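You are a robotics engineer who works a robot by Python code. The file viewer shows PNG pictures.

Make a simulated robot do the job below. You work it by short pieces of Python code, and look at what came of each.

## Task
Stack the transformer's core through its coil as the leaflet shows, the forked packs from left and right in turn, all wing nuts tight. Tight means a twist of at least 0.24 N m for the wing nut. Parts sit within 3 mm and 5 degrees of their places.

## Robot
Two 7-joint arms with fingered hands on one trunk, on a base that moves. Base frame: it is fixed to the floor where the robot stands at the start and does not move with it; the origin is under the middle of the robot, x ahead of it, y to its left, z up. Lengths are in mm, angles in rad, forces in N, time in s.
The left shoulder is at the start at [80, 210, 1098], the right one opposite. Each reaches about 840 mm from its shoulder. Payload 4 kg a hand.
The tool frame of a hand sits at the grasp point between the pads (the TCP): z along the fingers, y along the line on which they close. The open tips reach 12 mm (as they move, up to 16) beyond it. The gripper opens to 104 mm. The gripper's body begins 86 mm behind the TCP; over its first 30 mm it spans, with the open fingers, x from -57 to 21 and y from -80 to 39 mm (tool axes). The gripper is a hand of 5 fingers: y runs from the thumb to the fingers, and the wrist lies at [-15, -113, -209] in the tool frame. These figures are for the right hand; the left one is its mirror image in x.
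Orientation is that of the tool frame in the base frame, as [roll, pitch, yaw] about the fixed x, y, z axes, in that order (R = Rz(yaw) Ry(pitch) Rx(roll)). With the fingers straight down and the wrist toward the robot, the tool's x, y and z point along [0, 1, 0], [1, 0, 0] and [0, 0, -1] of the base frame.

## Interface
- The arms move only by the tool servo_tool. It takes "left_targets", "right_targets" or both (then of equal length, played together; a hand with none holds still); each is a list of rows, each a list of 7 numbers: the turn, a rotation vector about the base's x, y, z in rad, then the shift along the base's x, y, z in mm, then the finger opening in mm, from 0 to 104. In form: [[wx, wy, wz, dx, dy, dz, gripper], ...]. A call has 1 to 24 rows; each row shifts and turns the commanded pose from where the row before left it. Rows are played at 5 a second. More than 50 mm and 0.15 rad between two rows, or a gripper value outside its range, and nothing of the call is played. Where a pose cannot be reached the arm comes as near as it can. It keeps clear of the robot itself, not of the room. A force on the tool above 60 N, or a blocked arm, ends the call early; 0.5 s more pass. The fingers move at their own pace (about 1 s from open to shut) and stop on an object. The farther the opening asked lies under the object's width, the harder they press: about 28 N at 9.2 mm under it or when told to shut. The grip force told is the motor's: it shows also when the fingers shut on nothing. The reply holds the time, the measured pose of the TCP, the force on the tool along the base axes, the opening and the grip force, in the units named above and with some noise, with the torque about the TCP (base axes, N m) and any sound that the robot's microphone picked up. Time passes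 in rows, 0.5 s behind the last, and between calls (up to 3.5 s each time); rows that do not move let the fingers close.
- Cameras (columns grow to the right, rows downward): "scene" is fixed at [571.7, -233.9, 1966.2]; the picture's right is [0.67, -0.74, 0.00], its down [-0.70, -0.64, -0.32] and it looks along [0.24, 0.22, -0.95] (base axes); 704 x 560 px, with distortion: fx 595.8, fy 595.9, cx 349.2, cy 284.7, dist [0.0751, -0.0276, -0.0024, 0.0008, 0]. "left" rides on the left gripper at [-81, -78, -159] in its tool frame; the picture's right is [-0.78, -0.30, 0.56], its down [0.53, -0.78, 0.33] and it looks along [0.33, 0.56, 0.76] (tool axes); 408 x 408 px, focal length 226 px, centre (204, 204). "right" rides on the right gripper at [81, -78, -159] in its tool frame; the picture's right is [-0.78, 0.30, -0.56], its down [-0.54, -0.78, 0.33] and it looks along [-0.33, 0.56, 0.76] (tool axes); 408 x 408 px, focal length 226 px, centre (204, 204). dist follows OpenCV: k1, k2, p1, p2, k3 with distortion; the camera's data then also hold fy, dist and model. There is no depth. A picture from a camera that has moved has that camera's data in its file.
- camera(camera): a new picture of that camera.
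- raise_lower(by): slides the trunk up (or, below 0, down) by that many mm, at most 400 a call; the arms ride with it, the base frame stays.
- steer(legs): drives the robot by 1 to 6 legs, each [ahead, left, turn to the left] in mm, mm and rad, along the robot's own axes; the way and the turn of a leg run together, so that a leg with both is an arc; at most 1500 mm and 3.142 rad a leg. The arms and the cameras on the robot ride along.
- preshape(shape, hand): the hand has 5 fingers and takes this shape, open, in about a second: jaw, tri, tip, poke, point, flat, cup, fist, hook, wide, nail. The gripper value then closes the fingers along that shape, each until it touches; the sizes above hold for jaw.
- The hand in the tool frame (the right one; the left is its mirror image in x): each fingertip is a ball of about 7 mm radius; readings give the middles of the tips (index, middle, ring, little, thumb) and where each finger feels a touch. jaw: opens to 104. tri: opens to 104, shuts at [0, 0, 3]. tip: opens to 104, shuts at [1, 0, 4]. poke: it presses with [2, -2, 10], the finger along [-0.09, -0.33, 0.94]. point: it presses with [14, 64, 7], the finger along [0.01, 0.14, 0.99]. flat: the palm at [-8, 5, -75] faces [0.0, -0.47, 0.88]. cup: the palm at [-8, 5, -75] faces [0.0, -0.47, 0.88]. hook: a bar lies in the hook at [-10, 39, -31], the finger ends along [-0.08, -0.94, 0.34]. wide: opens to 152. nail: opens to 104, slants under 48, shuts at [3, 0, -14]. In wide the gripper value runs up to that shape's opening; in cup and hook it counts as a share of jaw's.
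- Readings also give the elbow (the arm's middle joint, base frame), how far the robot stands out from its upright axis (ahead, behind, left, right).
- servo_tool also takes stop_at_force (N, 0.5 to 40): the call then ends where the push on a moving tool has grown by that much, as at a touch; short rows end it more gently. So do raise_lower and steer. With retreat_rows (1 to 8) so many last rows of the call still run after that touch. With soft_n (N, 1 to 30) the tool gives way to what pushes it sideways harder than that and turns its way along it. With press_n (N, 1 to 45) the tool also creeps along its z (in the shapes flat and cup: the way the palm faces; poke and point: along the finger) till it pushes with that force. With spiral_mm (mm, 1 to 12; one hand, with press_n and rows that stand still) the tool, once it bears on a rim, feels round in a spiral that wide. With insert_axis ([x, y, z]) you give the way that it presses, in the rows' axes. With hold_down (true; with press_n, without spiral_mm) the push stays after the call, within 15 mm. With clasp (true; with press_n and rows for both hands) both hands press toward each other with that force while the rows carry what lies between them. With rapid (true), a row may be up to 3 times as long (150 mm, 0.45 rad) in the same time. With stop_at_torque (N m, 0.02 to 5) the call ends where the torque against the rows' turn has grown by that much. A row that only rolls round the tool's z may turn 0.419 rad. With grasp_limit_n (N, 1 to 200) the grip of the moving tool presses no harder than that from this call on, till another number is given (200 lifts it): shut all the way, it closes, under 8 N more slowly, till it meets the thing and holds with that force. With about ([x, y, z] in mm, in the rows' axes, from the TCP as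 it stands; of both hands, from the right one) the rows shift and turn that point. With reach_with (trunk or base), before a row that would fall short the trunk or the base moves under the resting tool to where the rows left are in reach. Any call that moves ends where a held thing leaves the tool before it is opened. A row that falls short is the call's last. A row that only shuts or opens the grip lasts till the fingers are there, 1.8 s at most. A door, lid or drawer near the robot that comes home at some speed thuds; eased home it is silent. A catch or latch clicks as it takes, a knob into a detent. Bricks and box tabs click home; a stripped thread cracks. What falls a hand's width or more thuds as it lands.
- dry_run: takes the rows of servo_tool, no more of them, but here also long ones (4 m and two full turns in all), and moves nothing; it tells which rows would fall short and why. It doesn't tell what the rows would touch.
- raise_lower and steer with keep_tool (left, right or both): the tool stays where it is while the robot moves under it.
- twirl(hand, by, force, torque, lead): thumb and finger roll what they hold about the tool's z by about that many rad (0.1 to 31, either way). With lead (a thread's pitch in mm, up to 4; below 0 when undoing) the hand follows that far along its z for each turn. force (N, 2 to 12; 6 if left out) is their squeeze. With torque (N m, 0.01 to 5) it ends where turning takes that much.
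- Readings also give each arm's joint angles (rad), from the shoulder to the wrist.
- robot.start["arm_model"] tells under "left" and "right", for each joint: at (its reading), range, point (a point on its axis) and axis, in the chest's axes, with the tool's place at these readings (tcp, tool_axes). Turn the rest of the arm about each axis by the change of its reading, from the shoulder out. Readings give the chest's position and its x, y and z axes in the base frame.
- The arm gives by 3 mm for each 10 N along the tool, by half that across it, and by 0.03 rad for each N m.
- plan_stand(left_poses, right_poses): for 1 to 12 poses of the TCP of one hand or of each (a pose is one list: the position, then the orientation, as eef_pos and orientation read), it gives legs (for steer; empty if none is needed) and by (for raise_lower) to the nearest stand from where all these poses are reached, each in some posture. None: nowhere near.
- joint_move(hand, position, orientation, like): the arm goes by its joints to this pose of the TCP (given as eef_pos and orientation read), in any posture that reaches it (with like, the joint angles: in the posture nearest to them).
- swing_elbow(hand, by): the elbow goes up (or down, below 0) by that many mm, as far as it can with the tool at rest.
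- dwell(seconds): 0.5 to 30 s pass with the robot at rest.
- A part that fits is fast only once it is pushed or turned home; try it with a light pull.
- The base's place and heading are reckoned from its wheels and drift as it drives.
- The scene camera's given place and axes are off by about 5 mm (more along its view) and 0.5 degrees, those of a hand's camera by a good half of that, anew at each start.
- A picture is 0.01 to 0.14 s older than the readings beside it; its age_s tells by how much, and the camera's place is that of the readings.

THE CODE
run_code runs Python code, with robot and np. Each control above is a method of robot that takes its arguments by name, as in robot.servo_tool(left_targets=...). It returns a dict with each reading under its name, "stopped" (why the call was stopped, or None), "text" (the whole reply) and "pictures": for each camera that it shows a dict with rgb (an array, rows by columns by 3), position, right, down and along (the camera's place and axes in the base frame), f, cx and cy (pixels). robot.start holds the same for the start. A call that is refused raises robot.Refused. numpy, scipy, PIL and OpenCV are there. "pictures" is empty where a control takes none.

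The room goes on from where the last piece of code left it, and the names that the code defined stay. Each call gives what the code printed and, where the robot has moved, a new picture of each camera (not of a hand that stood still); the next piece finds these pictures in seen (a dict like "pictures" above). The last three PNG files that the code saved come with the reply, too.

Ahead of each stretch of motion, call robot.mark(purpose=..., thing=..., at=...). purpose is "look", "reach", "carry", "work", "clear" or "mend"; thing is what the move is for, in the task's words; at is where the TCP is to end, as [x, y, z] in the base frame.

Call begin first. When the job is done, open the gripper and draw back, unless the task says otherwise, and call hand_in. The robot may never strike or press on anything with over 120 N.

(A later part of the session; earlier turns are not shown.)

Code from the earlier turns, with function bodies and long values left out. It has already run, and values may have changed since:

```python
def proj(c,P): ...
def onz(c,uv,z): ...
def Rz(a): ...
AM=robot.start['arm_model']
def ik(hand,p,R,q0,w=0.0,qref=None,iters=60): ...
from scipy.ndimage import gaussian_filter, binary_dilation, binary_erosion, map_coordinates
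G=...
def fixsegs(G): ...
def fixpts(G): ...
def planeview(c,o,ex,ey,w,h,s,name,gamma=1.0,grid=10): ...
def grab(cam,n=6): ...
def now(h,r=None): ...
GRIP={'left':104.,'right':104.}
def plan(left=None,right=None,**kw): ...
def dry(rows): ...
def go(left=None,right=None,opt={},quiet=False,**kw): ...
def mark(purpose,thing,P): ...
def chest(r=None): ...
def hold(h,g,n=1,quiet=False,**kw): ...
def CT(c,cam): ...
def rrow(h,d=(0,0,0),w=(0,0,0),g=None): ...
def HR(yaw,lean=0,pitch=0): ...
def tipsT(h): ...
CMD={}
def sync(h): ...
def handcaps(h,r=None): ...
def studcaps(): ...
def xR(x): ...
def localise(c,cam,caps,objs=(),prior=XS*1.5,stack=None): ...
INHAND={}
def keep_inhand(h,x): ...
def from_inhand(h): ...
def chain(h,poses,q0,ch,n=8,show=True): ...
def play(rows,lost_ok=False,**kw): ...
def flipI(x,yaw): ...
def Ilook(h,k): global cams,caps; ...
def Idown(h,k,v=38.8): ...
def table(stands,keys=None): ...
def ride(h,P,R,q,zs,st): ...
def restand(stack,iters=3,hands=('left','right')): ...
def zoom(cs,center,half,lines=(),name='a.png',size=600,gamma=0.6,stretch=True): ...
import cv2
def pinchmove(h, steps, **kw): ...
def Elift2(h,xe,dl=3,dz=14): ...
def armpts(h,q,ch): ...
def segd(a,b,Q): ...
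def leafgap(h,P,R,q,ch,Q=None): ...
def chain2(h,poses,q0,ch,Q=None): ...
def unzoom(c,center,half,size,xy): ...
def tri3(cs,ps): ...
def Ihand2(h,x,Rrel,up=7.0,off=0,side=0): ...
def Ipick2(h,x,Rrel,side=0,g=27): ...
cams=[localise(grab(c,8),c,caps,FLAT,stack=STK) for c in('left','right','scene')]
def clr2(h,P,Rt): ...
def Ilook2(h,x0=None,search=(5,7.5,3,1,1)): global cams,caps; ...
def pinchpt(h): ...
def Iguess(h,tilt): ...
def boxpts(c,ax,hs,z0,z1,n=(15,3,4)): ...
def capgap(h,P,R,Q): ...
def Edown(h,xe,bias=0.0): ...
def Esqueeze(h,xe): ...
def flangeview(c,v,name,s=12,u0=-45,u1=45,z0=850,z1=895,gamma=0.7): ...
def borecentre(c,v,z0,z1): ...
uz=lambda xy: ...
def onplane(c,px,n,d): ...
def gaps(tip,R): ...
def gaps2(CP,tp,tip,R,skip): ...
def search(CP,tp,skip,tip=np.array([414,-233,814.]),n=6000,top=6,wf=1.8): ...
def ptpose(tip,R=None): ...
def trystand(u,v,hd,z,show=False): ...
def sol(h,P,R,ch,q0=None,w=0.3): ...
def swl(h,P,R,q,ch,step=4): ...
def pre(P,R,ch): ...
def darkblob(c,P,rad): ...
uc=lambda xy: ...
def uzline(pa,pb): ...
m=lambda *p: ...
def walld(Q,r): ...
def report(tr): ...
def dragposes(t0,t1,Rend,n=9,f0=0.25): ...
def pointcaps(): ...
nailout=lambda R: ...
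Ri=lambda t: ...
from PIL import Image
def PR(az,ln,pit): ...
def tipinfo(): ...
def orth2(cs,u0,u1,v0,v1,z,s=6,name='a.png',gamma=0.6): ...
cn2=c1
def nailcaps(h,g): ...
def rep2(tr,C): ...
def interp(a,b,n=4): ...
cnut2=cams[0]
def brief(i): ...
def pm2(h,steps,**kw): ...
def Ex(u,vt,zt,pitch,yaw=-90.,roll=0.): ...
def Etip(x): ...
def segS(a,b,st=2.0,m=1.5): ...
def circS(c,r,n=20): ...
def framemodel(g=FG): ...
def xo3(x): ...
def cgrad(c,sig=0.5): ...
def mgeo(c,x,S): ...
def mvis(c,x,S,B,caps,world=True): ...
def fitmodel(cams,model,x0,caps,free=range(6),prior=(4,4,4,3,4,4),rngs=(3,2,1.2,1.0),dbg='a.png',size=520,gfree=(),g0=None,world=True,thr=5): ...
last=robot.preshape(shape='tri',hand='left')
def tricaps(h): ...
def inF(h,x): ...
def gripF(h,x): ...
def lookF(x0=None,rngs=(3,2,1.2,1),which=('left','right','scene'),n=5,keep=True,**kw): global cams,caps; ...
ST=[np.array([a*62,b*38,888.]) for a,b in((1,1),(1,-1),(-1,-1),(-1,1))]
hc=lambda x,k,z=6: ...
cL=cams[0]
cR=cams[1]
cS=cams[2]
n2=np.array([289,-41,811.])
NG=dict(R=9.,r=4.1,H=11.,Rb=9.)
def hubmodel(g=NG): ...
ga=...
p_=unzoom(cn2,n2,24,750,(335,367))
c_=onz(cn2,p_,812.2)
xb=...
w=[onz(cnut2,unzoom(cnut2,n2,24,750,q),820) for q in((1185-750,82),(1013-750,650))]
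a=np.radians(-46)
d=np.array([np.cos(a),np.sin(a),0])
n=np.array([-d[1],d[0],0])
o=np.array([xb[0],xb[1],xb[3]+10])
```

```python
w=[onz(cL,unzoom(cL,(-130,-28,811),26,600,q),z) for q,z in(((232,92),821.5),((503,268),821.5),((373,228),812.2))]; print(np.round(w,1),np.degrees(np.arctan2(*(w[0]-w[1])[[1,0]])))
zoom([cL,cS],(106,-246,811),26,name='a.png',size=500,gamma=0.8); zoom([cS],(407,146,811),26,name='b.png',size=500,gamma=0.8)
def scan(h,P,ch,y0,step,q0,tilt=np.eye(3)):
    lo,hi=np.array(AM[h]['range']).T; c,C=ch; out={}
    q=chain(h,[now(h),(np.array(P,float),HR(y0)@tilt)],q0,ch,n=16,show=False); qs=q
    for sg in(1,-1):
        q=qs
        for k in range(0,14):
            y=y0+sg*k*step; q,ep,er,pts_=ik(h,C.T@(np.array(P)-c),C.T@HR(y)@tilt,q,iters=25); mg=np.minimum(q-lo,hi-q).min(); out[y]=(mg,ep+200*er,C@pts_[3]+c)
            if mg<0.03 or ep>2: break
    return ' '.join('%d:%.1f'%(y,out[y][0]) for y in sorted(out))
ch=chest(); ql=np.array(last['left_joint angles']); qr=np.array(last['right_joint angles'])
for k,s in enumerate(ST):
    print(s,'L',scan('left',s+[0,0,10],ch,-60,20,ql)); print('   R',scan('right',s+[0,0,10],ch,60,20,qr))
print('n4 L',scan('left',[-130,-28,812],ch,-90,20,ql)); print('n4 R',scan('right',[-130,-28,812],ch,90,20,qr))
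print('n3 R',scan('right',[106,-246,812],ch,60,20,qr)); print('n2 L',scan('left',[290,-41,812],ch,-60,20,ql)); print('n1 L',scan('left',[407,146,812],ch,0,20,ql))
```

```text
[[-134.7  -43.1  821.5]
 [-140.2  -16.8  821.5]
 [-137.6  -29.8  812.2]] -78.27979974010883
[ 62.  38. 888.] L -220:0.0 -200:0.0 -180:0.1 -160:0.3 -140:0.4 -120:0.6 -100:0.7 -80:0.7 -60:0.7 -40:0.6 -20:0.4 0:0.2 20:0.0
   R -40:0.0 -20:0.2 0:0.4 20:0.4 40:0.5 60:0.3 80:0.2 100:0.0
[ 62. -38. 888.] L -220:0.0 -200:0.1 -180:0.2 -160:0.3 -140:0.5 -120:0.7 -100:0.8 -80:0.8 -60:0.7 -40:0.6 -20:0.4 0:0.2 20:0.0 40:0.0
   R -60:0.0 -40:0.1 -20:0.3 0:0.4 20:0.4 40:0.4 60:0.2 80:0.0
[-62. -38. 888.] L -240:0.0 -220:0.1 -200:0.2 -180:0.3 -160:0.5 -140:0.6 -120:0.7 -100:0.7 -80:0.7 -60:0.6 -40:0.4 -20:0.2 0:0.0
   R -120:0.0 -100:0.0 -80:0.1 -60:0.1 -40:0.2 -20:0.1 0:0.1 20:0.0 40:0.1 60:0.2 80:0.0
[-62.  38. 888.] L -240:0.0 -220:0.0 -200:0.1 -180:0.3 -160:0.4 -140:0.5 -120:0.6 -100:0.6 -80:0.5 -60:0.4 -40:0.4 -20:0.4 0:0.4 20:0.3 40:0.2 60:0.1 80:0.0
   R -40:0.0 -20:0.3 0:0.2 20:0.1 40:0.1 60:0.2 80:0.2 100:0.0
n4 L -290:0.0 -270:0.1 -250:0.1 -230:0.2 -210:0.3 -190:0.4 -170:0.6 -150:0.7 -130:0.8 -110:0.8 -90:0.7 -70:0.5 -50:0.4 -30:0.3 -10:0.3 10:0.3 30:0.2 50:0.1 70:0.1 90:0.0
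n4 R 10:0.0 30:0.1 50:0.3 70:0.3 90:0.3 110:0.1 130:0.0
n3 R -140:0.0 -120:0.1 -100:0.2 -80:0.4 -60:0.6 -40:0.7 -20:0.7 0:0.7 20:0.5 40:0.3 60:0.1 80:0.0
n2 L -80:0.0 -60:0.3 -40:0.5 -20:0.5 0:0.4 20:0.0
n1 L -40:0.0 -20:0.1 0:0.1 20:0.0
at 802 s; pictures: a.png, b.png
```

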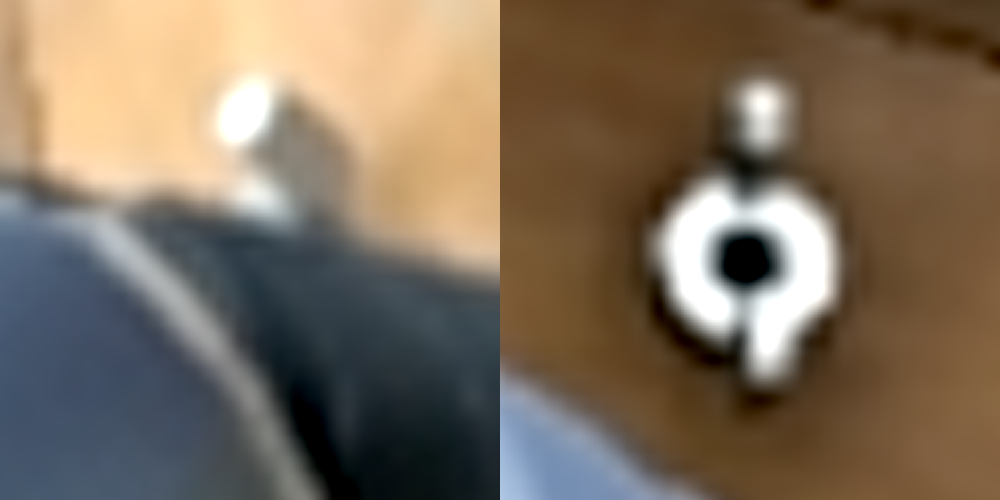

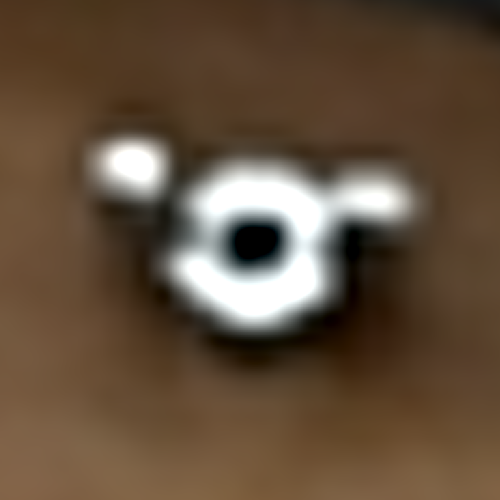

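```python
NUT={4:np.array([-137.6,-29.8,-78.3,801.2,0,0]),2:np.array([290.3,-41.2,-46.3,801.2,0,0]),1:np.array([407,145.6,-78,801.2,0,0]),3:np.array([106,-246,21,801.2,0,0])}
sync('left'); P0,R0=CMD['left']
Pn=np.array([-137.6,-29.8,812.5]); Rn=HR(-140)
print(chain2('left',[(P0,R0),(P0+[0,0,35],R0),(Pn+[0,0,115],HR(-125)),(Pn+[0,0,25],Rn),(Pn,Rn)],ql,ch))
dry(plan(left=[(P0+[0,0,35],R0,104),(Pn+[0,0,115],HR(-125),40),(Pn+[0,0,25],Rn,30),(Pn,Rn,30)]))
C_=nailcaps('left',40); fx=np.array([[u,v,z] for u in(-72,-62) for v in np.arange(-47,48,4) for z in np.arange(813,877,4)]+[[-62,v,z] for v in(-38,38) for z in range(876,889,3)]+[[-79,v,813] for v in range(-74,75,4)]+[[-94,v,807] for v in range(-90,90,4)],float)
for y in(-130,-140,-150):
    Q=C_[:,:3]@HR(y).T+Pn+[0,0,-18]; print(y,(np.linalg.norm(Q[:,None]-fx[None],axis=2).min(1)-C_[:,3]).min())
print(fixsegs(G)[:4],fixpts(G)[:4])
```

```text
[ -0.  -0. 891.] [ 0.3   0.66 -1.31  1.79  0.9  -1.27 -0.37] err 0 mg 0.73 elb [-78. 380. 989.] wr [  12.  115. 1099.] leaf (336, 157)
[ -0.  -0. 926.] [ 0.25  0.74 -1.24  1.83  0.95 -1.34 -0.3 ] err 0 mg 0.66 elb [ -58.  376. 1003.] wr [  12.  115. 1134.] leaf (349, 173)
[-138.  -30.  928.] [-0.    0.79 -1.32  1.86  1.17 -1.39 -0.54] err 0 mg 0.61 elb [ -35.  328. 1014.] wr [ -60.   55. 1137.] leaf (373, 295)
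[-138.  -30.  838.] [-0.    0.71 -1.44  1.61  1.23 -1.31 -0.99] err 0 mg 0.7 elb [-51. 328. 999.] wr [ -41.   32. 1047.] leaf (310, 249)
[-138.  -30.  812.] [ 0.01  0.67 -1.46  1.55  1.21 -1.27 -1.05] err 0 mg 0.74 elb [-60. 330. 993.] wr [ -41.   32. 1022.] leaf (299, 244)
[ 0.00763392  0.67198636 -1.4645734   1.55291611  1.21419245 -1.26513193 -1.0504552 ]
10 rows; dry: every row is in reach
left fingertips at the last pose, as now bent (base frame): [[682.0, -69.0, 809.0], [698.0, -77.0, 807.0], [744.0, -27.0, 866.0], [755.0, -32.0, 872.0], [748.0, 31.0, 809.0]]
-130 3.481635154622202
-140 0.11180401525126271
-150 -1.0053405216642393
[(array([-71.69830418, -47.12709339, 826.83404381]), array([ 71.69830418, -47.12709339, 826.83404381])), (array([ 71.69830418, -47.12709339, 826.83404381]), array([ 71.69830418,  47.12709339, 826.83404381])), (array([ 71.69830418,  47.12709339, 826.83404381]), array([-71.69830418,  47.12709339, 826.83404381])), (array([-71.69830418,  47.12709339, 826.83404381]), array([-71.69830418, -47.12709339, 826.83404381]))] [[-78.66971736 -73.73841586 813.26865093]
 [ 78.66971736 -73.73841586 813.26865093]
 [ 78.66971736  73.73841586 813.26865093]
 [-78.66971736  73.73841586 813.26865093]]
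at 804 s; pictures: scene
```

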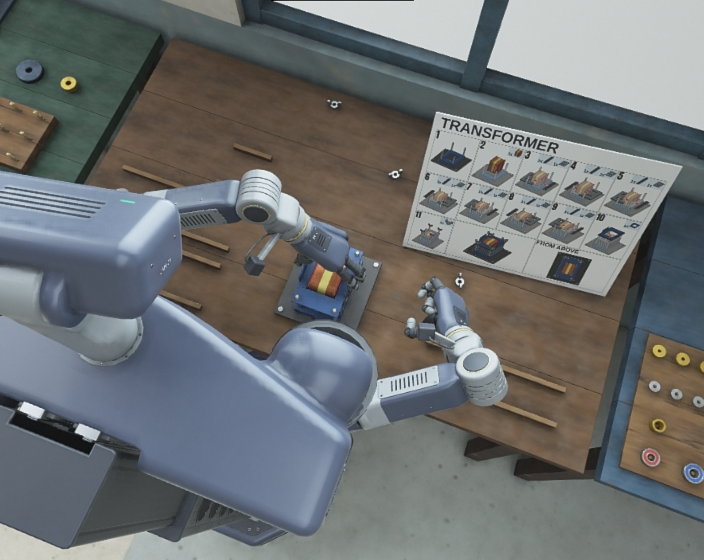

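```python
C_=nailcaps('left',27)
for y in(-130,-140,-150):
    Q=C_[:,:3]@HR(y).T+Pn; d=np.linalg.norm(Q[:,None]-fx[None],axis=2); dd=d.min(1)-C_[:,3]; i=dd.argmin(); print(y,dd.min().round(1),C_[i].round(),fx[d[i].argmin()])
Rn=HR(-136)
mark('reach','wing nut',Pn)
go(left=[(P0+[0,0,24],R0,104),(P0+[-25,-5,42],HR(-97),100)],vmax=25,rnd=10,quiet=True)
last=robot.preshape(shape='tip',hand='left'); GRIP['left']=104; print(last['left_fingertips'])
go(left=[(Pn+[-5,0,112],HR(-125),40),(Pn+[-3,0,45],Rn,28)],vmax=30,wmax=0.14,rnd=25); print(last['left_fingertips'])
```

```text
-130 20.7 [ -0. -47. -22.  10.] [-94.   6. 807.]
-140 15.2 [  2. -49. -55.  12.] [-72.   1. 869.]
-150 10.6 [  2. -49. -55.  12.] [-72.  -7. 869.]
[[0.5, 57.4, 2.3], [9.0, -3.0, -42.6], [25.4, -7.3, -56.0], [37.3, -8.2, -62.0], [-1.3, -59.4, 1.4]]
  track err left [ 0.7  0.6 -2.9] [-0.3   0.48 -0.13]
left T [-139.9  -29.2  854.6] rpy [  -0.1   -0.5 -136.1] F [ 0.  -0.5 -0.2] M [ 0.01 -0.03  0.02] w 28.0 gf 0.1 q [-0.01  0.7  -1.4   1.64  1.21 -1.31 -0.9 ] elb [-59. 332. 997.]
    tips [-0.5, 14.8, 3.1] [0.2, -18.4, 2.3] mean F 
  t 808.2 chest z 1230.2 []
[[-0.5, 14.8, 3.1], [9.4, -3.9, -49.5], [25.4, -7.3, -56.0], [37.2, -8.5, -62.9], [0.2, -18.4, 2.3]]
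at 808 s; pictures: scene, left
```

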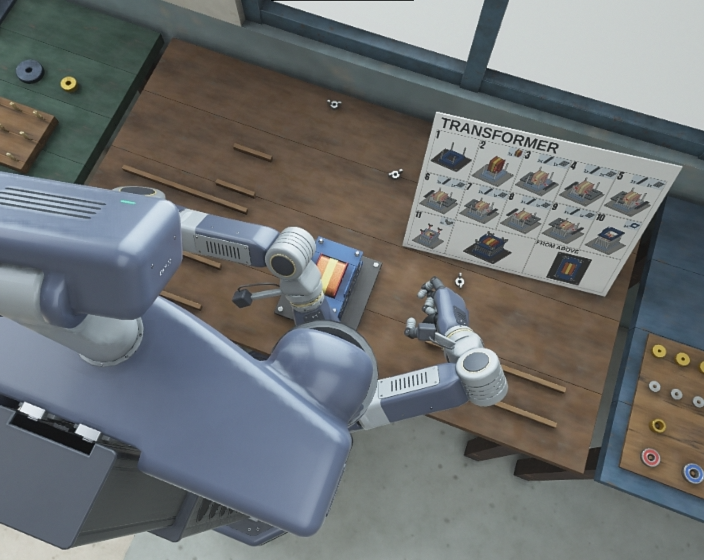

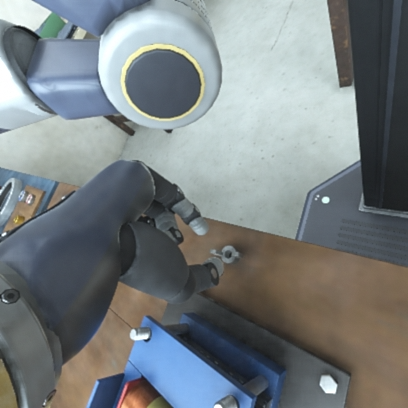

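```python
NG.update(R=8.55,r=3.95,H=11.)
WP=np.array([(8.4,5),(16.0,10.3),(16.9,17),(16.0,20.6),(11.5,21.3),(6.6,11)])
def nutmodel(g=NG):
    a=np.linspace(0,2*np.pi,36,endpoint=False); keep=np.abs(np.sin(a))>0.35
    S=[circS((0,0,g['H']),g['R'],36)[keep],circS((0,0,g['H']),g['r'],20)]
    for s in(1,-1):
        for y in(1.8,-1.8):
            for p,q in zip(WP[:-1],WP[1:]): S.append(segS((s*p[0],y,p[1]),(s*q[0],y,q[1]),1.6,0.7))
    B=[([9.5,-1.6,11.5],[15.8,1.6,20]),([-15.8,-1.6,11.5],[-9.5,1.6,20]),([-6,-6,0],[6,6,10.7]),([-8,-3,0],[8,3,10.7]),([-3,-8,0],[3,8,10.7])]
    return np.vstack(S),B
def tipcaps(h):
    T=np.array(last[h+'_fingertips'],float); P,R=now(h); s=1 if h=='left' else -1; m=lambda p:np.array([s*p[0],p[1],p[2]],float); k=np.clip((T[0,1]-T[4,1]-30)/88,0,1)
    ch_=[[(T[4],7.3),(T[4]+m((0,-17+15*k,-21-4*k)),10),(m((0,-44-8*k,-52-8*k)),13),(m((-5,-33,-88)),20)],[(T[0],7.3),(T[0]+m((-2,13-11*k,-19-5*k)),8.5),(m((-6,39+9*k,-40-10*k)),10),(m((-12,33,-75)),12)]]
    return [((R@a[0]+P,a[1]),(R@b[0]+P,b[1])) for c in ch_ for a,b in zip(c[:-1],c[1:])]+handcaps(h)[7:]
cL=CT(grab('left',10),'left')
capl=[np.array([a[0]+(b[0]-a[0])*t for t in np.linspace(0,1,5)]) for a,b in tipcaps('left')[:6]]
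zoom([cL],now('left')[0]+[0,0,-10],60,lines=[(np.vstack(capl),'red'),(xo3(NUT[4])+nutmodel()[0][::2,:3]@xR(NUT[4]).T,'lime')],name='b.png',size=900)
```

```text
at 808 s; pictures: b.png
```

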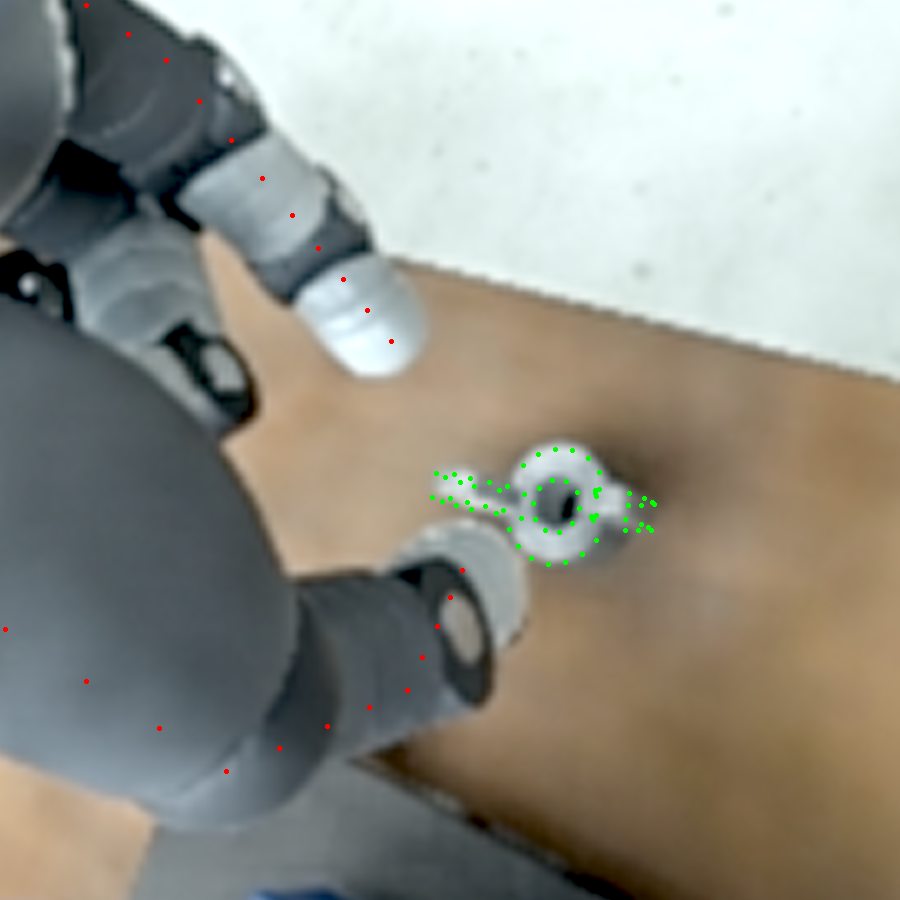

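```python
def seenut(h,x,free=(0,1,2),n=6,rngs=(2.5,1.5,1),dbg='a.png',prior=(3,3,8,2,5,5)):
    global cams
    cams=[CT(grab(h,n),h)]; y=fitmodel(cams,nutmodel,x,tipcaps(h),free=free,rngs=rngs,world=False,size=450,dbg=dbg,prior=prior); print('  diff',(y-x).round(1)); return y
def inN(h,x):
    # tips in the hand's horizontal axes, from the nut's bottom centre
    t=tipsT(h)[[0,4]]-xo3(x); d=t[0]-t[1]; a=np.arctan2(d[1],d[0]); return (t@Rz(a)).round(1)
def mid(h): return tipsT(h)[[0,4]].mean(0)
xn=seenut('left',NUT[4])
TM=np.array([0,-1.5,2.8])
Pn=xo3(xn)+[0,0,7.3]-Rn@TM
go(left=[(Pn+[0,0,14],Rn,36)],vmax=14,opt=dict(stop_at_force=3)); print(last['left_fingertips'])
xn=seenut('left',xn); print(inN('left',xn))
```

```text
fit [-138.26  -30.07  -79.22  801.2     0.      0.  ] n [72] rms 0.24 sd [0.1 0.2 0.8] {}
  diff [-0.7 -0.3 -0.9  0.   0.   0. ]
  track err left [-0.2  0.2 -0.6] [-0.26  0.43 -0.13]
left T [-139.5  -30.9  824.7] rpy [  -0.1   -0.5 -136.1] F [0.3 0.7 0.2] M [ 0.01 -0.01  0.02] w 36.7 gf 0.1 q [ 0.    0.67 -1.44  1.57  1.19 -1.25 -0.97] elb [-66. 336. 992.]
    tips [-0.2, 24.5, 4.5] [-0.1, -25.6, 3.1] mean F 
  t 810.0 chest z 1230.6 []
[[-0.2, 24.5, 4.5], [8.7, -3.6, -47.8], [24.9, -7.3, -54.9], [35.8, -8.2, -62.7], [-0.1, -25.6, 3.1]]
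fit [-136.94  -31.12  -78.33  801.2     0.      0.  ] n [74] rms 0.25 sd [0.1 0.2 0.6] {}
  diff [ 1.3 -1.   0.9  0.   0.   0. ]
[[ 26.3  -2.1  19.2]
 [-23.8  -2.1  20.2]]
at 810 s; pictures: scene, left, a.png
```

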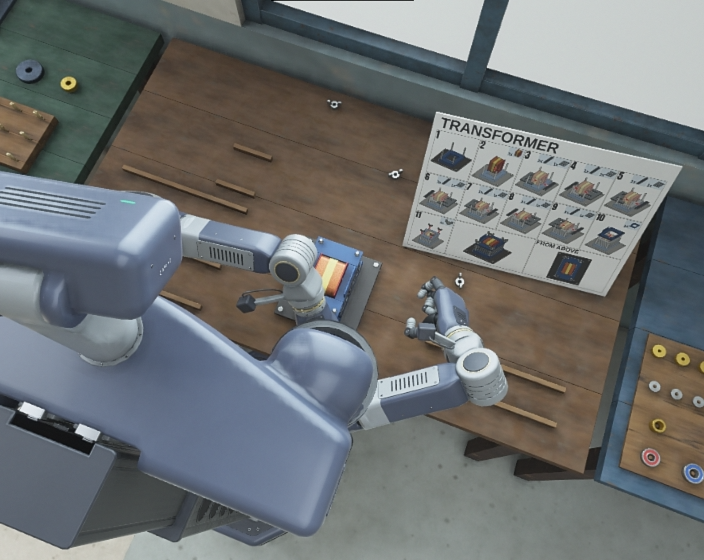

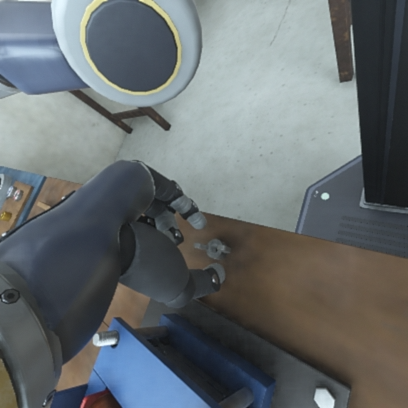

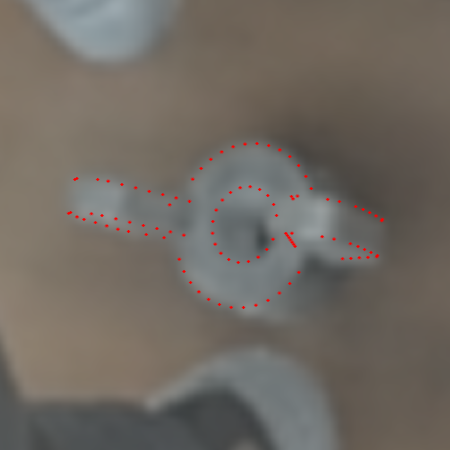

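```python
d=xo3(xn)+[0,0,8.2]-mid('left'); print(d)
play({'left':[rrow('left',(d[0]/2,d[1]/2,d[2]*0.25),g=32),rrow('left',(d[0]/2,d[1]/2,d[2]*0.25),g=30)]+[rrow('left',(0,0,d[2]/8),g=30)]*4},stop_at_force=2.5)
xn=seenut('left',xn); print(inN('left',xn))
```

```text
[  2.31691906  -0.66481676 -11.49572199]
  track err left [-1.2 -0.2 -0. ] [-0.22  0.37 -0.11]
left T [-138.3  -31.9  813.7] rpy [  -0.1   -0.5 -136.1] F [ 0.3  0.4 -0.3] M [-0.   -0.03  0.  ] w 31.6 gf 0.1 q [ 0.    0.65 -1.45  1.54  1.19 -1.24 -1.  ] elb [-67. 336. 989.]
    tips [-1.0, 22.2, 4.0] [-0.8, -22.9, 2.3] mean F 
  t 811.4 chest z 1230.6 []
fit [-136.55  -31.01  -78.85  801.2     0.      0.  ] n [75] rms 0.28 sd [0.1 0.2 0.7] {}
  diff [ 0.4  0.1 -0.5  0.   0.   0. ]
[[ 24.1  -1.4   8.7]
 [-21.   -1.4  10. ]]
at 811 s; pictures: scene, left, a.png
```

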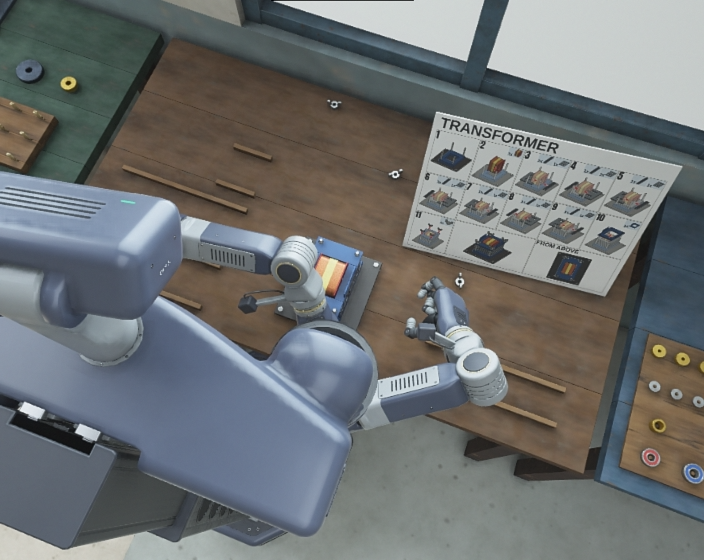

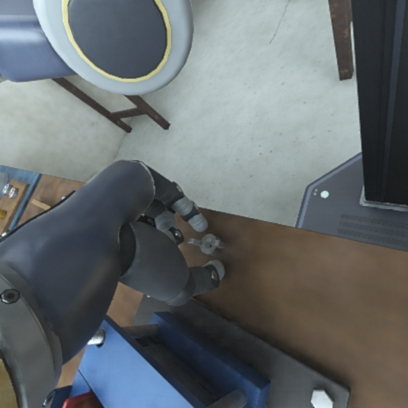

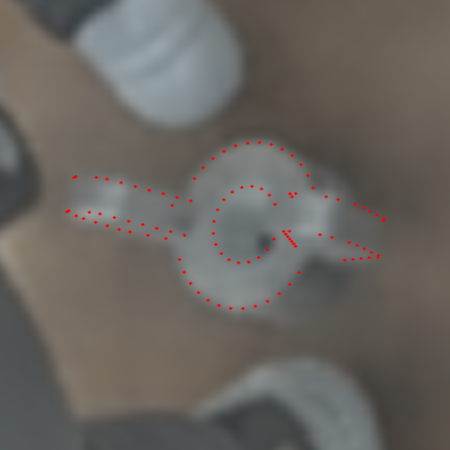

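```python
d=xo3(xn)-mid('left')
play({'left':[rrow('left',(d[0]*0.9,d[1]*0.9,-0.8),g=27)]+[rrow('left',(0,0,-0.8),g=27)]*2},stop_at_force=1.8,quiet=True); print(last['stopped'],inN('left',xn),last.get('left_touch'))
hold('left',0,n=1,grasp_limit_n=6)
def gripN(h,x):
    P,R=now(h); t=tipsT(h)[[0,4]]; d=t[0]-t[1]; a=np.arctan2(d[1],d[0])
    print('tips',inN(h,x).tolist(),'touch',[None if q is None else ((P+R@np.array(q)-xo3(x))@Rz(a)).round(1).tolist() for q in last.get(h+'_touch',[])])
xn=seenut('left',xn); gripN('left',xn)
```

```text
stopped in row 3 (left hand): the force on the tool changed by as much as was asked; the commanded pose now lies on the row's line, as far along as the tool got [[ 20.    0.4   6.5]
 [-20.7   0.4   6.9]] [None, None, None, None, [-3.4, -24.5, 12.1]]
  track err left [0.  0.  0.2] [-0.   -0.08  0.11]
left T [-136.3  -31.7  812.1] rpy [  -0.1   -0.4 -136. ] F [0.7 0.1 1.2] M [ 0.02 -0.02  0.03] w 11.7 gf 2.9 q [ 0.    0.65 -1.45  1.54  1.19 -1.24 -1.01] elb [-67. 336. 989.]
    tips [-0.9, 12.0, 4.2] [0.0, -14.1, 2.7] mean F [0.38 0.2  1.89]
  t 814.2 chest z 1230.6 ['left_touch: [[-2.0, 7.9, 4.3], -, -, -, [-2.2, -9.8, 4.8]]']
fit [-137.05  -30.51  -81.98  801.2     0.      0.  ] n [46] rms 0.34 sd [0.2 0.7 0.7] {}
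  diff [-0.5  0.5 -3.1  0.   0.   0. ]
tips [[12.2, 0.9, 6.8], [-13.9, 0.9, 8.1]] touch [[8.2, -0.3, 6.7], None, None, None, [-9.5, -1.2, 6.0]]
at 814 s; pictures: scene, left, a.png
```

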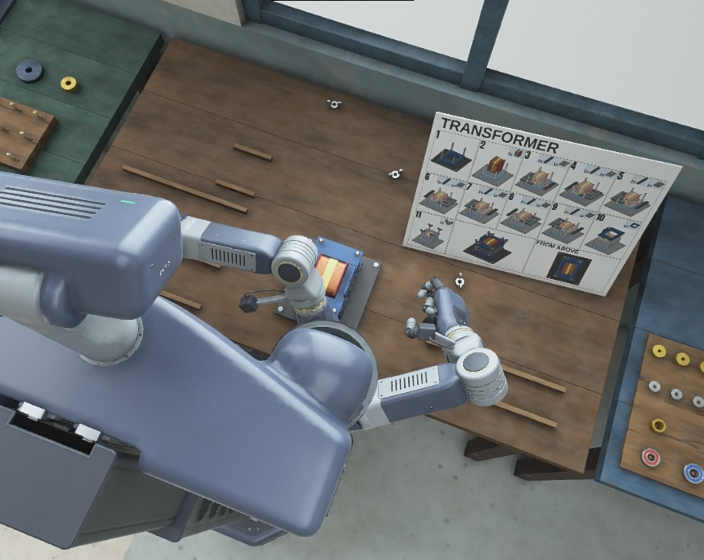

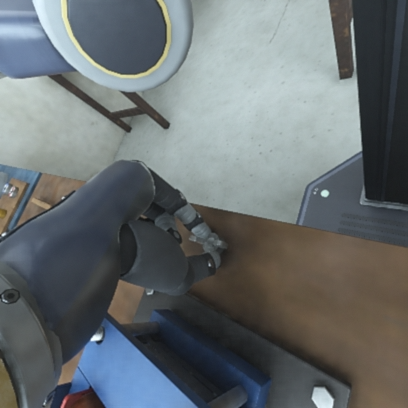

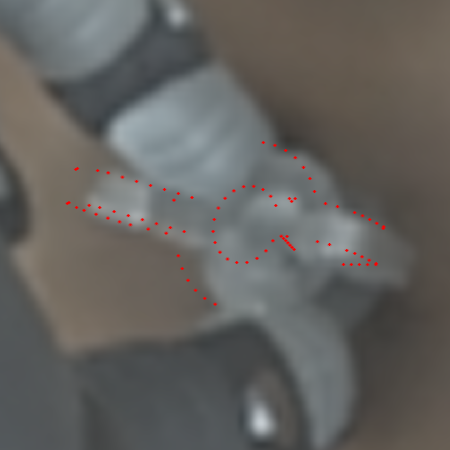

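```python
import itertools
def msearch(cams,model,x0,caps,rg,world=False):
    S,B=model(); GR=[cgrad(c,0.6) for c in cams]; V=[mvis(c,np.array(x0,float),S,B,caps,world) for c in cams]; best=(-1,x0)
    for dx in itertools.product(*[np.arange(-m_,m_+1e-6,st) if m_ else [0] for m_,st in zip(rg,(0.7,0.7,3,0.8,3,3))]):
        y=np.array(x0,float)+dx; s=0
        for c,gr,v in zip(cams,GR,V):
            if v.sum()<3: continue
            P,p,n=mgeo(c,y,S[v]); g=np.sqrt(sum((map_coordinates(gx,p.T[::-1],order=1)*n[:,0]+map_coordinates(gy,p.T[::-1],order=1)*n[:,1])**2 for gx,gy in gr[1:2])); s+=np.minimum(g,14).sum()
        if s>best[0]: best=(s,y)
    return best[1]
def shownut(cs,x,name='a.png',size=520,half=22,extra=[]):
    S,B=nutmodel(); ims=[]
    for c in cs:
        v=mvis(c,x,S,B,[],False); zoom([c],xo3(x)+[0,0,11],half,lines=[((S[v,:3]@xR(x).T+xo3(x))[::2],'red')]+extra,name=name,size=size,gamma=0.9); ims.append(np.array(Image.open(name)))
    Image.fromarray(np.hstack(ims)).save(name)
c=CT(grab('left',16),'left'); y=msearch([c],nutmodel,xn,tipcaps('left'),(3.5,3.5,6,0,0,0)); print(y)
xn=fitmodel([c],nutmodel,y,tipcaps('left'),free=(0,1,2),rngs=(1.2,1),world=False,dbg=None,thr=3); shownut([c],xn,size=700); gripN('left',xn)
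```

```text
[-136.35454711  -27.70574682  -84.97635014  801.2           0.            0.        ]
fit [-136.4   -26.66  -84.61  801.2     0.      0.  ] n [58] rms 0.4 sd [0.2 0.3 0.7] {}
tips [[15.3, 3.3, 6.8], [-10.8, 3.3, 8.1]] touch [[11.2, 2.1, 6.7], None, None, None, [-6.4, 1.3, 6.0]]
at 814 s; pictures: a.png
```

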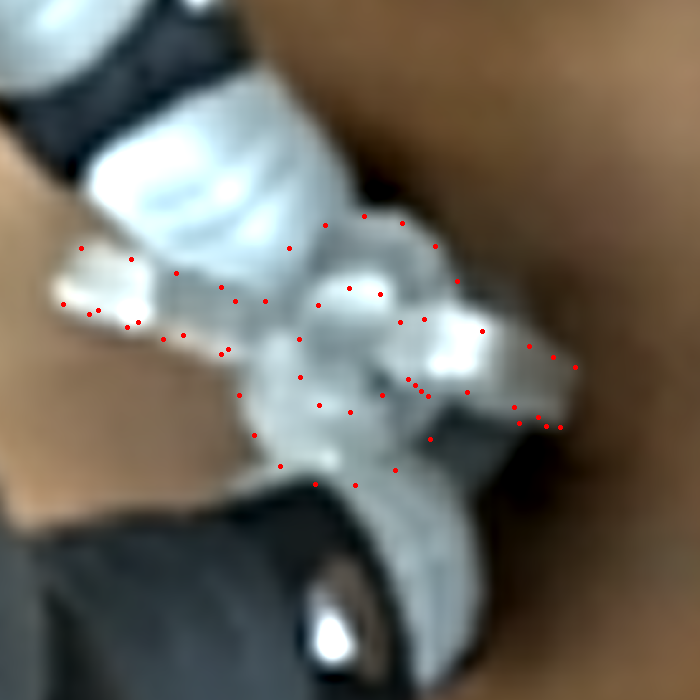

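```python
keep_inhand('left',xn); mark('carry','wing nut',ST[2]+[0,0,10])
play({'left':[rrow('left'),rrow('left',(0,0,3)),rrow('left',(0,0,6)),rrow('left',(0,0,9))]},grasp_limit_n=8)
def nutlook(h,cs=None,rg=(2.1,2.1,6,0,6,6),free=range(6),prior=(2,2,8,1.5,6,6),name='a.png',x0=None):
    caps=tipcaps(h); cs=cs or [CT(grab(h,12),h)]; x0=from_inhand(h) if x0 is None else x0
    y=msearch(cs,nutmodel,x0,caps,rg) if rg else x0
    x=fitmodel(cs,nutmodel,y,caps,free=free,rngs=(1.2,1),world=False,dbg=None,thr=3,prior=prior); print('  was',np.round(x0,1)); shownut(cs,x,name); gripN(h,x); return x
xn=nutlook('left')
```

```text
track err left [ 1.6  1.6 -1.8] [-0.   -0.04  0.06]
left T [-134.7  -30.   828.2] rpy [  -0.1   -0.4 -136. ] F [ 0.1 -0.6  0.2] M [-0.02 -0.02 -0.01] w 11.5 gf 3.7 q [ 0.    0.68 -1.43  1.58  1.2  -1.27 -0.97] elb [-61. 335. 994.]
    tips [-0.9, 12.0, 4.2] [0.0, -14.1, 2.7] mean F 
  t 815.4 chest z 1230.6 ['left_touch: [[-1.5, 8.2, 4.4], -, -, -, [-2.0, -8.1, 3.3]]']
fit [-137.66  -25.72  -87.43  817.17    0.29    3.72] n [62] rms 0.27 sd [0.4 1.1 0.9 1.2 1.7 4.5] {}
  was [-134.8  -25.   -84.6  817.3    0.     0. ]
tips [[12.7, 4.7, 6.9], [-13.4, 4.7, 8.2]] touch [[8.9, 4.0, 6.7], None, None, None, [-7.4, 2.9, 7.7]]
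at 815 s; pictures: scene, left, a.png
```

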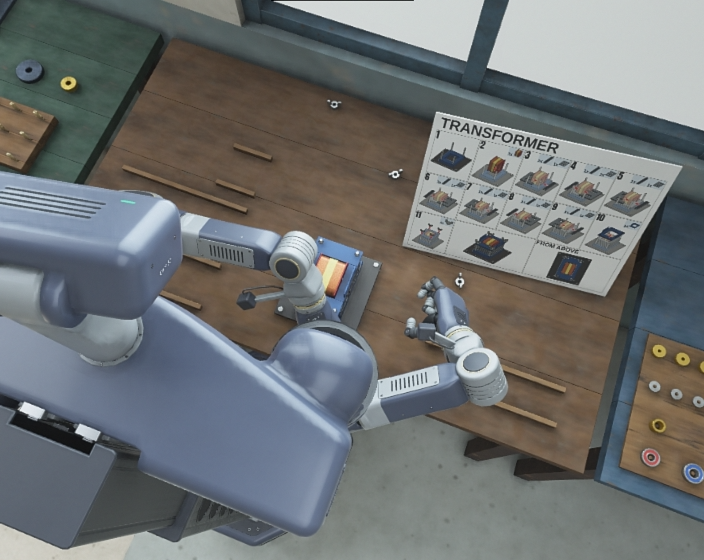

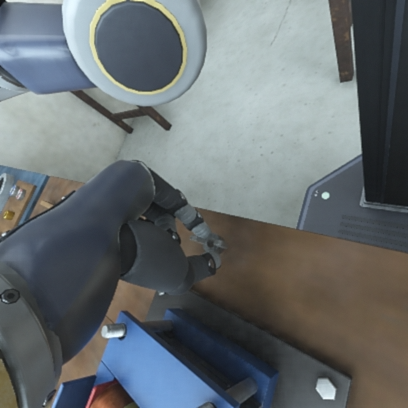

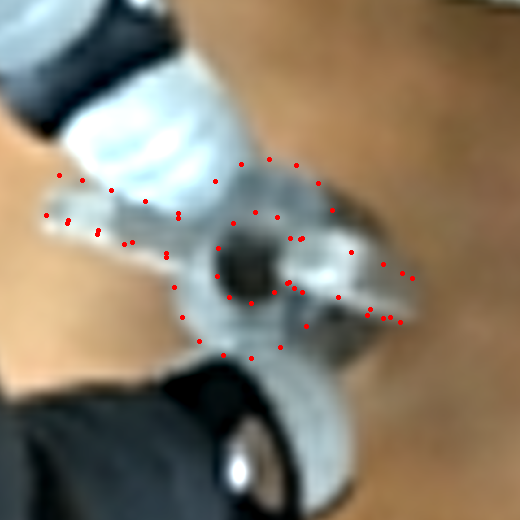

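```python
def pix(cs,cx,cy,r,name,size=700,gamma=0.9):
    ims=[]
    for c_ in cs:
        s=size/(2*r); M=np.array([[s,0,-(cx-r)*s],[0,s,-(cy-r)*s]]); im=cv2.warpAffine(np.asarray(c_['rgb'],np.float32),M,(size,size),flags=cv2.INTER_CUBIC)
        lo,hi=np.percentile(im,1),np.percentile(im,99); im=(255*np.clip((im-lo)/(hi-lo),0,1)**gamma).astype(np.uint8).copy()
        for x_ in range(0,size,70):
            for y_ in range(0,size,70): cv2.drawMarker(im,(x_,y_),(0,255,0),cv2.MARKER_CROSS,5,1)
        ims.append(im)
    Image.fromarray(np.hstack(ims)).save(name)
c2=CT(grab('left',16),'left'); pix([c,c2],210,246,30,'a.png')
T_=tipsT('left')[[0,4]]; print((proj(c2,T_)-[180,216])*700/60)
```

```text
[[296.6748282  199.11266895]
 [385.04656418 515.53434332]]
at 815 s; pictures: a.png
```

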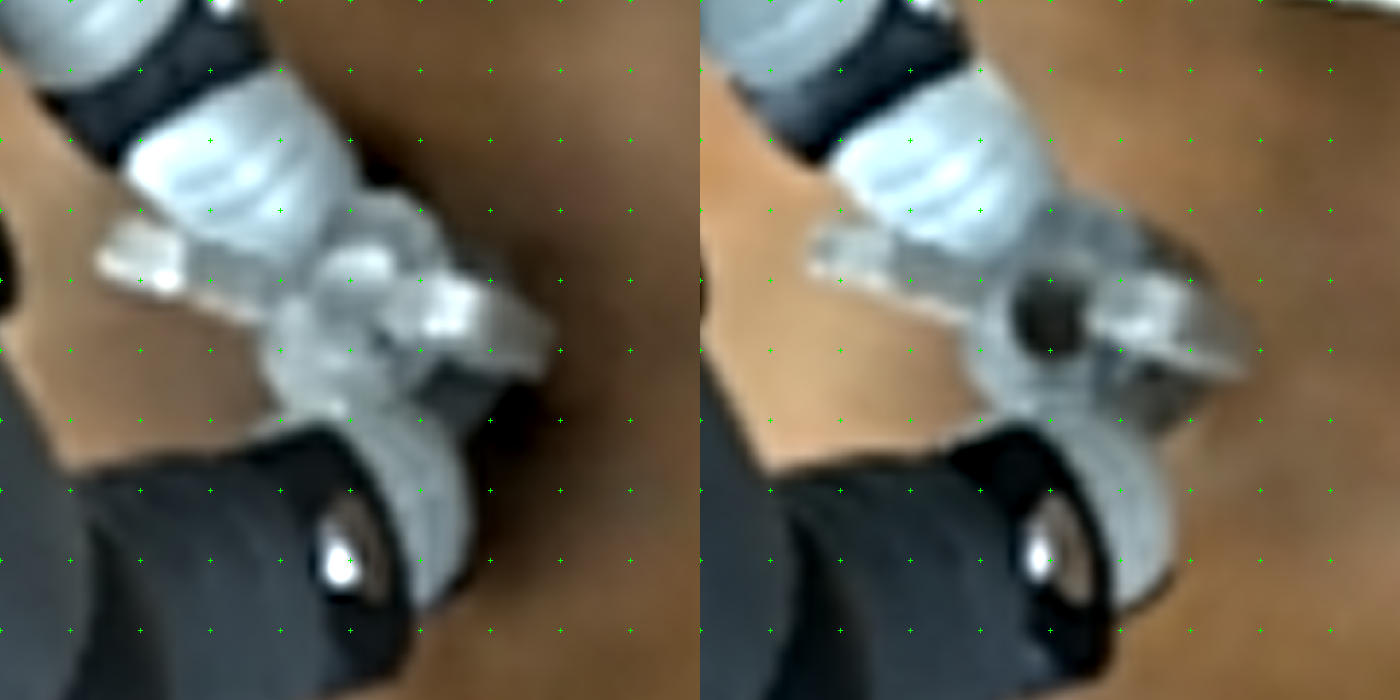

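```python
xn=np.array([-136.6,-26.8,-85.5,817.3,0,0]); keep_inhand('left',xn); gripN('left',xn)
def nutpose(h,P,yaw):
    # hand pose with the nut's bottom centre at P; the hand upright at this yaw
    R=HR(yaw); return np.array(P,float)-R@INHAND[h][0],R
W=[nutpose('left',[-135,-30,885],-115),nutpose('left',[-105,-34,908],-70),nutpose('left',[-62,-38,905],-35),nutpose('left',[-62,-38,895],-35)]
dry(plan(left=[w+(0,) for w in W+[nutpose('left',[-62,-38,886],y) for y in(-35,-70,-105,-140,-175)]]))
```

```text
tips [[12.8, 3.2, 6.8], [-13.4, 3.2, 8.1]] touch [[9.0, 2.5, 6.6], None, None, None, [-7.3, 1.4, 7.5]]
35 rows; dry: every row is in reach
left fingertips at the last pose, as now bent (base frame): [[783.0, -10.0, 892.0], [801.0, -12.0, 950.0], [810.0, -25.0, 957.0], [816.0, -35.0, 963.0], [806.0, 1.0, 893.0]]
at 815 s; pictures: scene
```

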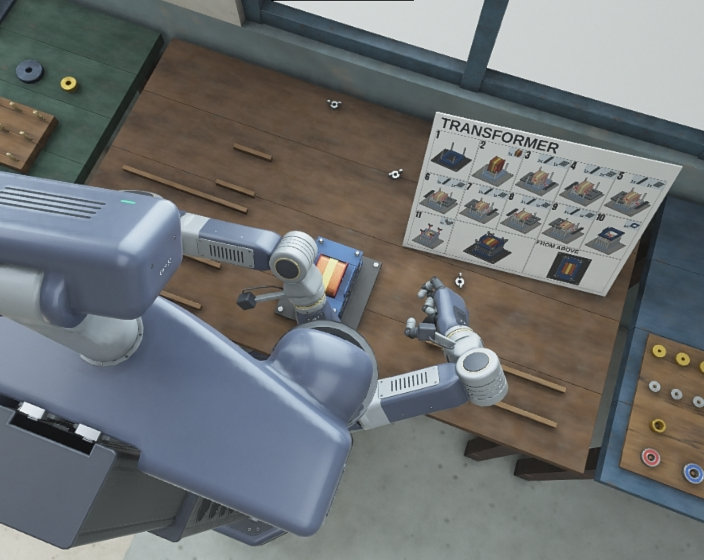

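```python
W=[nutpose('left',[-137,-28,870],-128)]+W[1:]
go(left=[w+(0,) for w in W],vmax=26,wmax=0.13,rnd=14)
def frame_caps(): return [((np.array([u,-35,872.]),14),(np.array([u,35,872.]),14)) for u in(-60,-45,45,60)]
def allcams(which=('left','right','scene'),n=10):
    caps=tipcaps('left')+(tipcaps('right') if last['right_shape']=='tip' else handcaps('right'))
    return [localise(grab(k,n),k,caps+studcaps()+frame_caps(),[],stack=48) for k in which],caps
cs,caps=allcams()
x0=from_inhand('left'); shownut(cs,x0,extra=[(circS(ST[2],3.7,12)[:,:3],'lime')],half=26); gripN('left',x0)
```

```text
track err left [-0.3 -1.8  1.1] [ 0.3   0.32 -0.12]
left T [-59.4 -37.3 907. ] rpy [  0.1   0.4 -35.1] F [ 0.5  0.  -0.7] M [ 0.06 -0.01  0.01] w 11.5 gf 3.9 q [-0.24  0.53 -1.22  1.9   0.   -1.67  0.91] elb [-104.  299.  965.]
    tips [-0.9, 12.0, 4.2] [0.0, -14.1, 2.7] mean F 
  t 819.1 chest z 1231.2 ['left_touch: [[-1.9, 7.9, 4.4], -, -, -, [-1.8, -8.7, 2.3]]']
 loc left [ 0.97 -0.05  0.31  0.06 -0.18 -0.2 ] [31] 2 cost 7.8
 loc right [-0.12  0.93  0.29  0.2   0.18 -0.19] [7] 2 cost 7.1
tips [[12.9, 3.2, 6.6], [-13.2, 3.2, 8.3]] touch [[8.8, 2.0, 6.4], None, None, None, [-7.8, 1.6, 8.7]]
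at 819 s; pictures: scene, left, a.png
```

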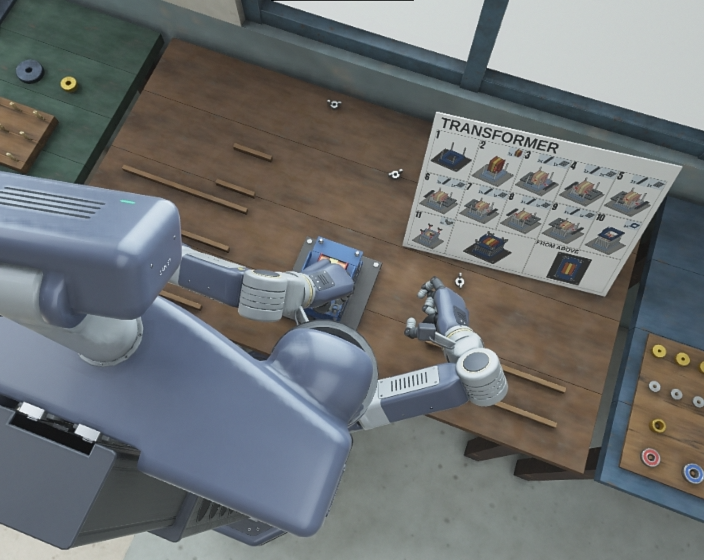

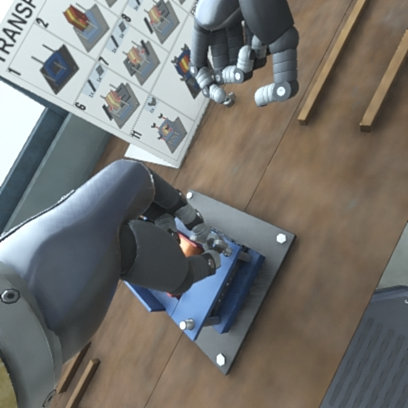

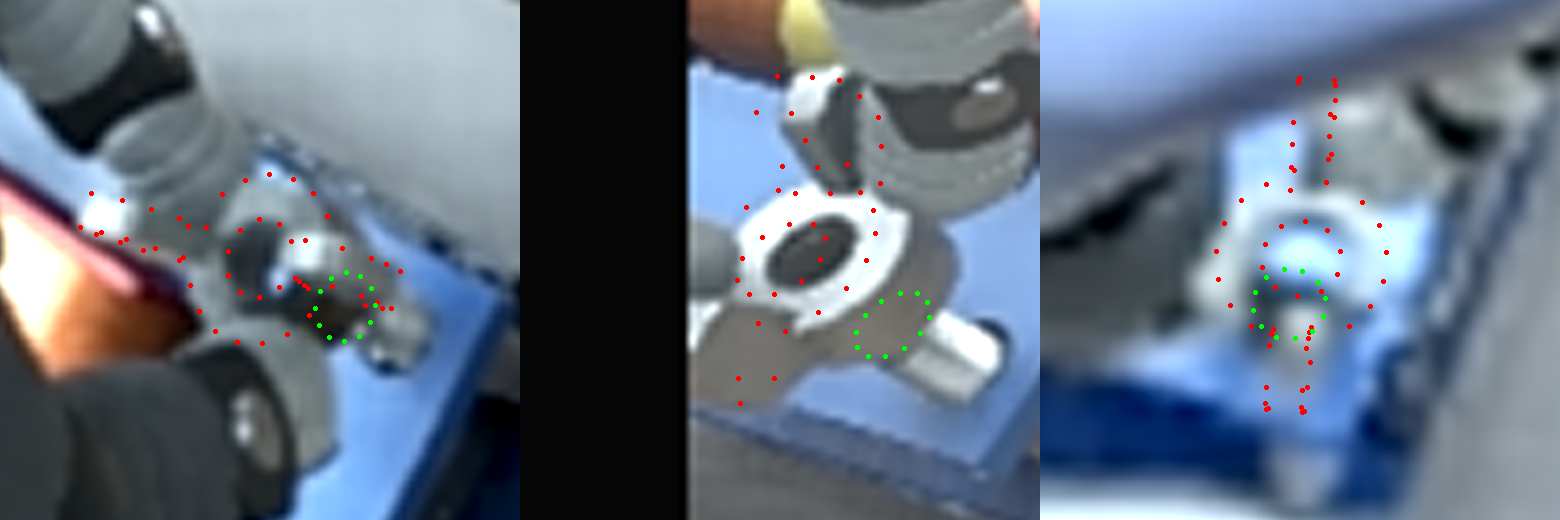

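```python
def nutmodel(g=NG):
    a=np.linspace(0,2*np.pi,36,endpoint=False); keep=np.abs(np.sin(a))>0.35
    S=[circS((0,0,g['H']),g['R'],36)[keep],circS((0,0,g['H']),g['r'],20),circS((0,0,0),g['Rb'],36)]
    for s in(1,-1):
        for y in(1.8,-1.8):
            for p,q in zip(WP[:-1],WP[1:]): S.append(segS((s*p[0],y,p[1]),(s*q[0],y,q[1]),2.2,0.9))
    B=[([9.5,-1.6,11],[16,1.6,20.3]),([-16,-1.6,11],[-9.5,1.6,20.3]),([7,-1.6,8],[12,1.6,13]),([-12,-1.6,8],[-7,1.6,13])]
    for t in np.radians([10,22,34,45,56,68,80]): B.append(([-8.4*np.cos(t),-8.4*np.sin(t),0.1],[8.4*np.cos(t),8.4*np.sin(t),g['H']-0.2]))
    return np.vstack(S),B
NG['Rb']=8.55
y=msearch(cs[:2],nutmodel,x0,caps,(2.8,2.8,6,1.6,0,0)); print(y)
xn,g_=fitmodel(cs[:2],nutmodel,y,caps,rngs=(2,1.5,1.2,1),world=False,dbg=None,thr=4,prior=(2,2,8,2,6,6),gfree=('R','Rb','H','r'),g0=NG); shownut(cs,xn,extra=[(circS(ST[2],3.7,12)[:,:3],'lime'),(circS(ST[2]-[0,0,12],3.7,12)[:,:3],'lime')],half=22); gripN('left',xn)
```

```text
[-60.22728476 -39.73860577  18.40088685 894.5066914    0.74441462   0.46474078]
fit [-60.09 -38.95  17.03 893.68   2.52  -2.8 ] n [62, 45] rms 0.35 sd [0.3 0.4 0.8 0.4 1.4 1.4 0.2 0.4 0.4 0.1] {'R': np.float64(8.6), 'Rb': np.float64(7.88), 'H': np.float64(10.94), 'r': np.float64(3.9)}
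tips [[11.6, 1.2, 9.0], [-14.5, 1.2, 10.7]] touch [[7.5, 0.1, 8.9], None, None, None, [-9.1, -0.4, 11.1]]
at 819 s; pictures: a.png
```

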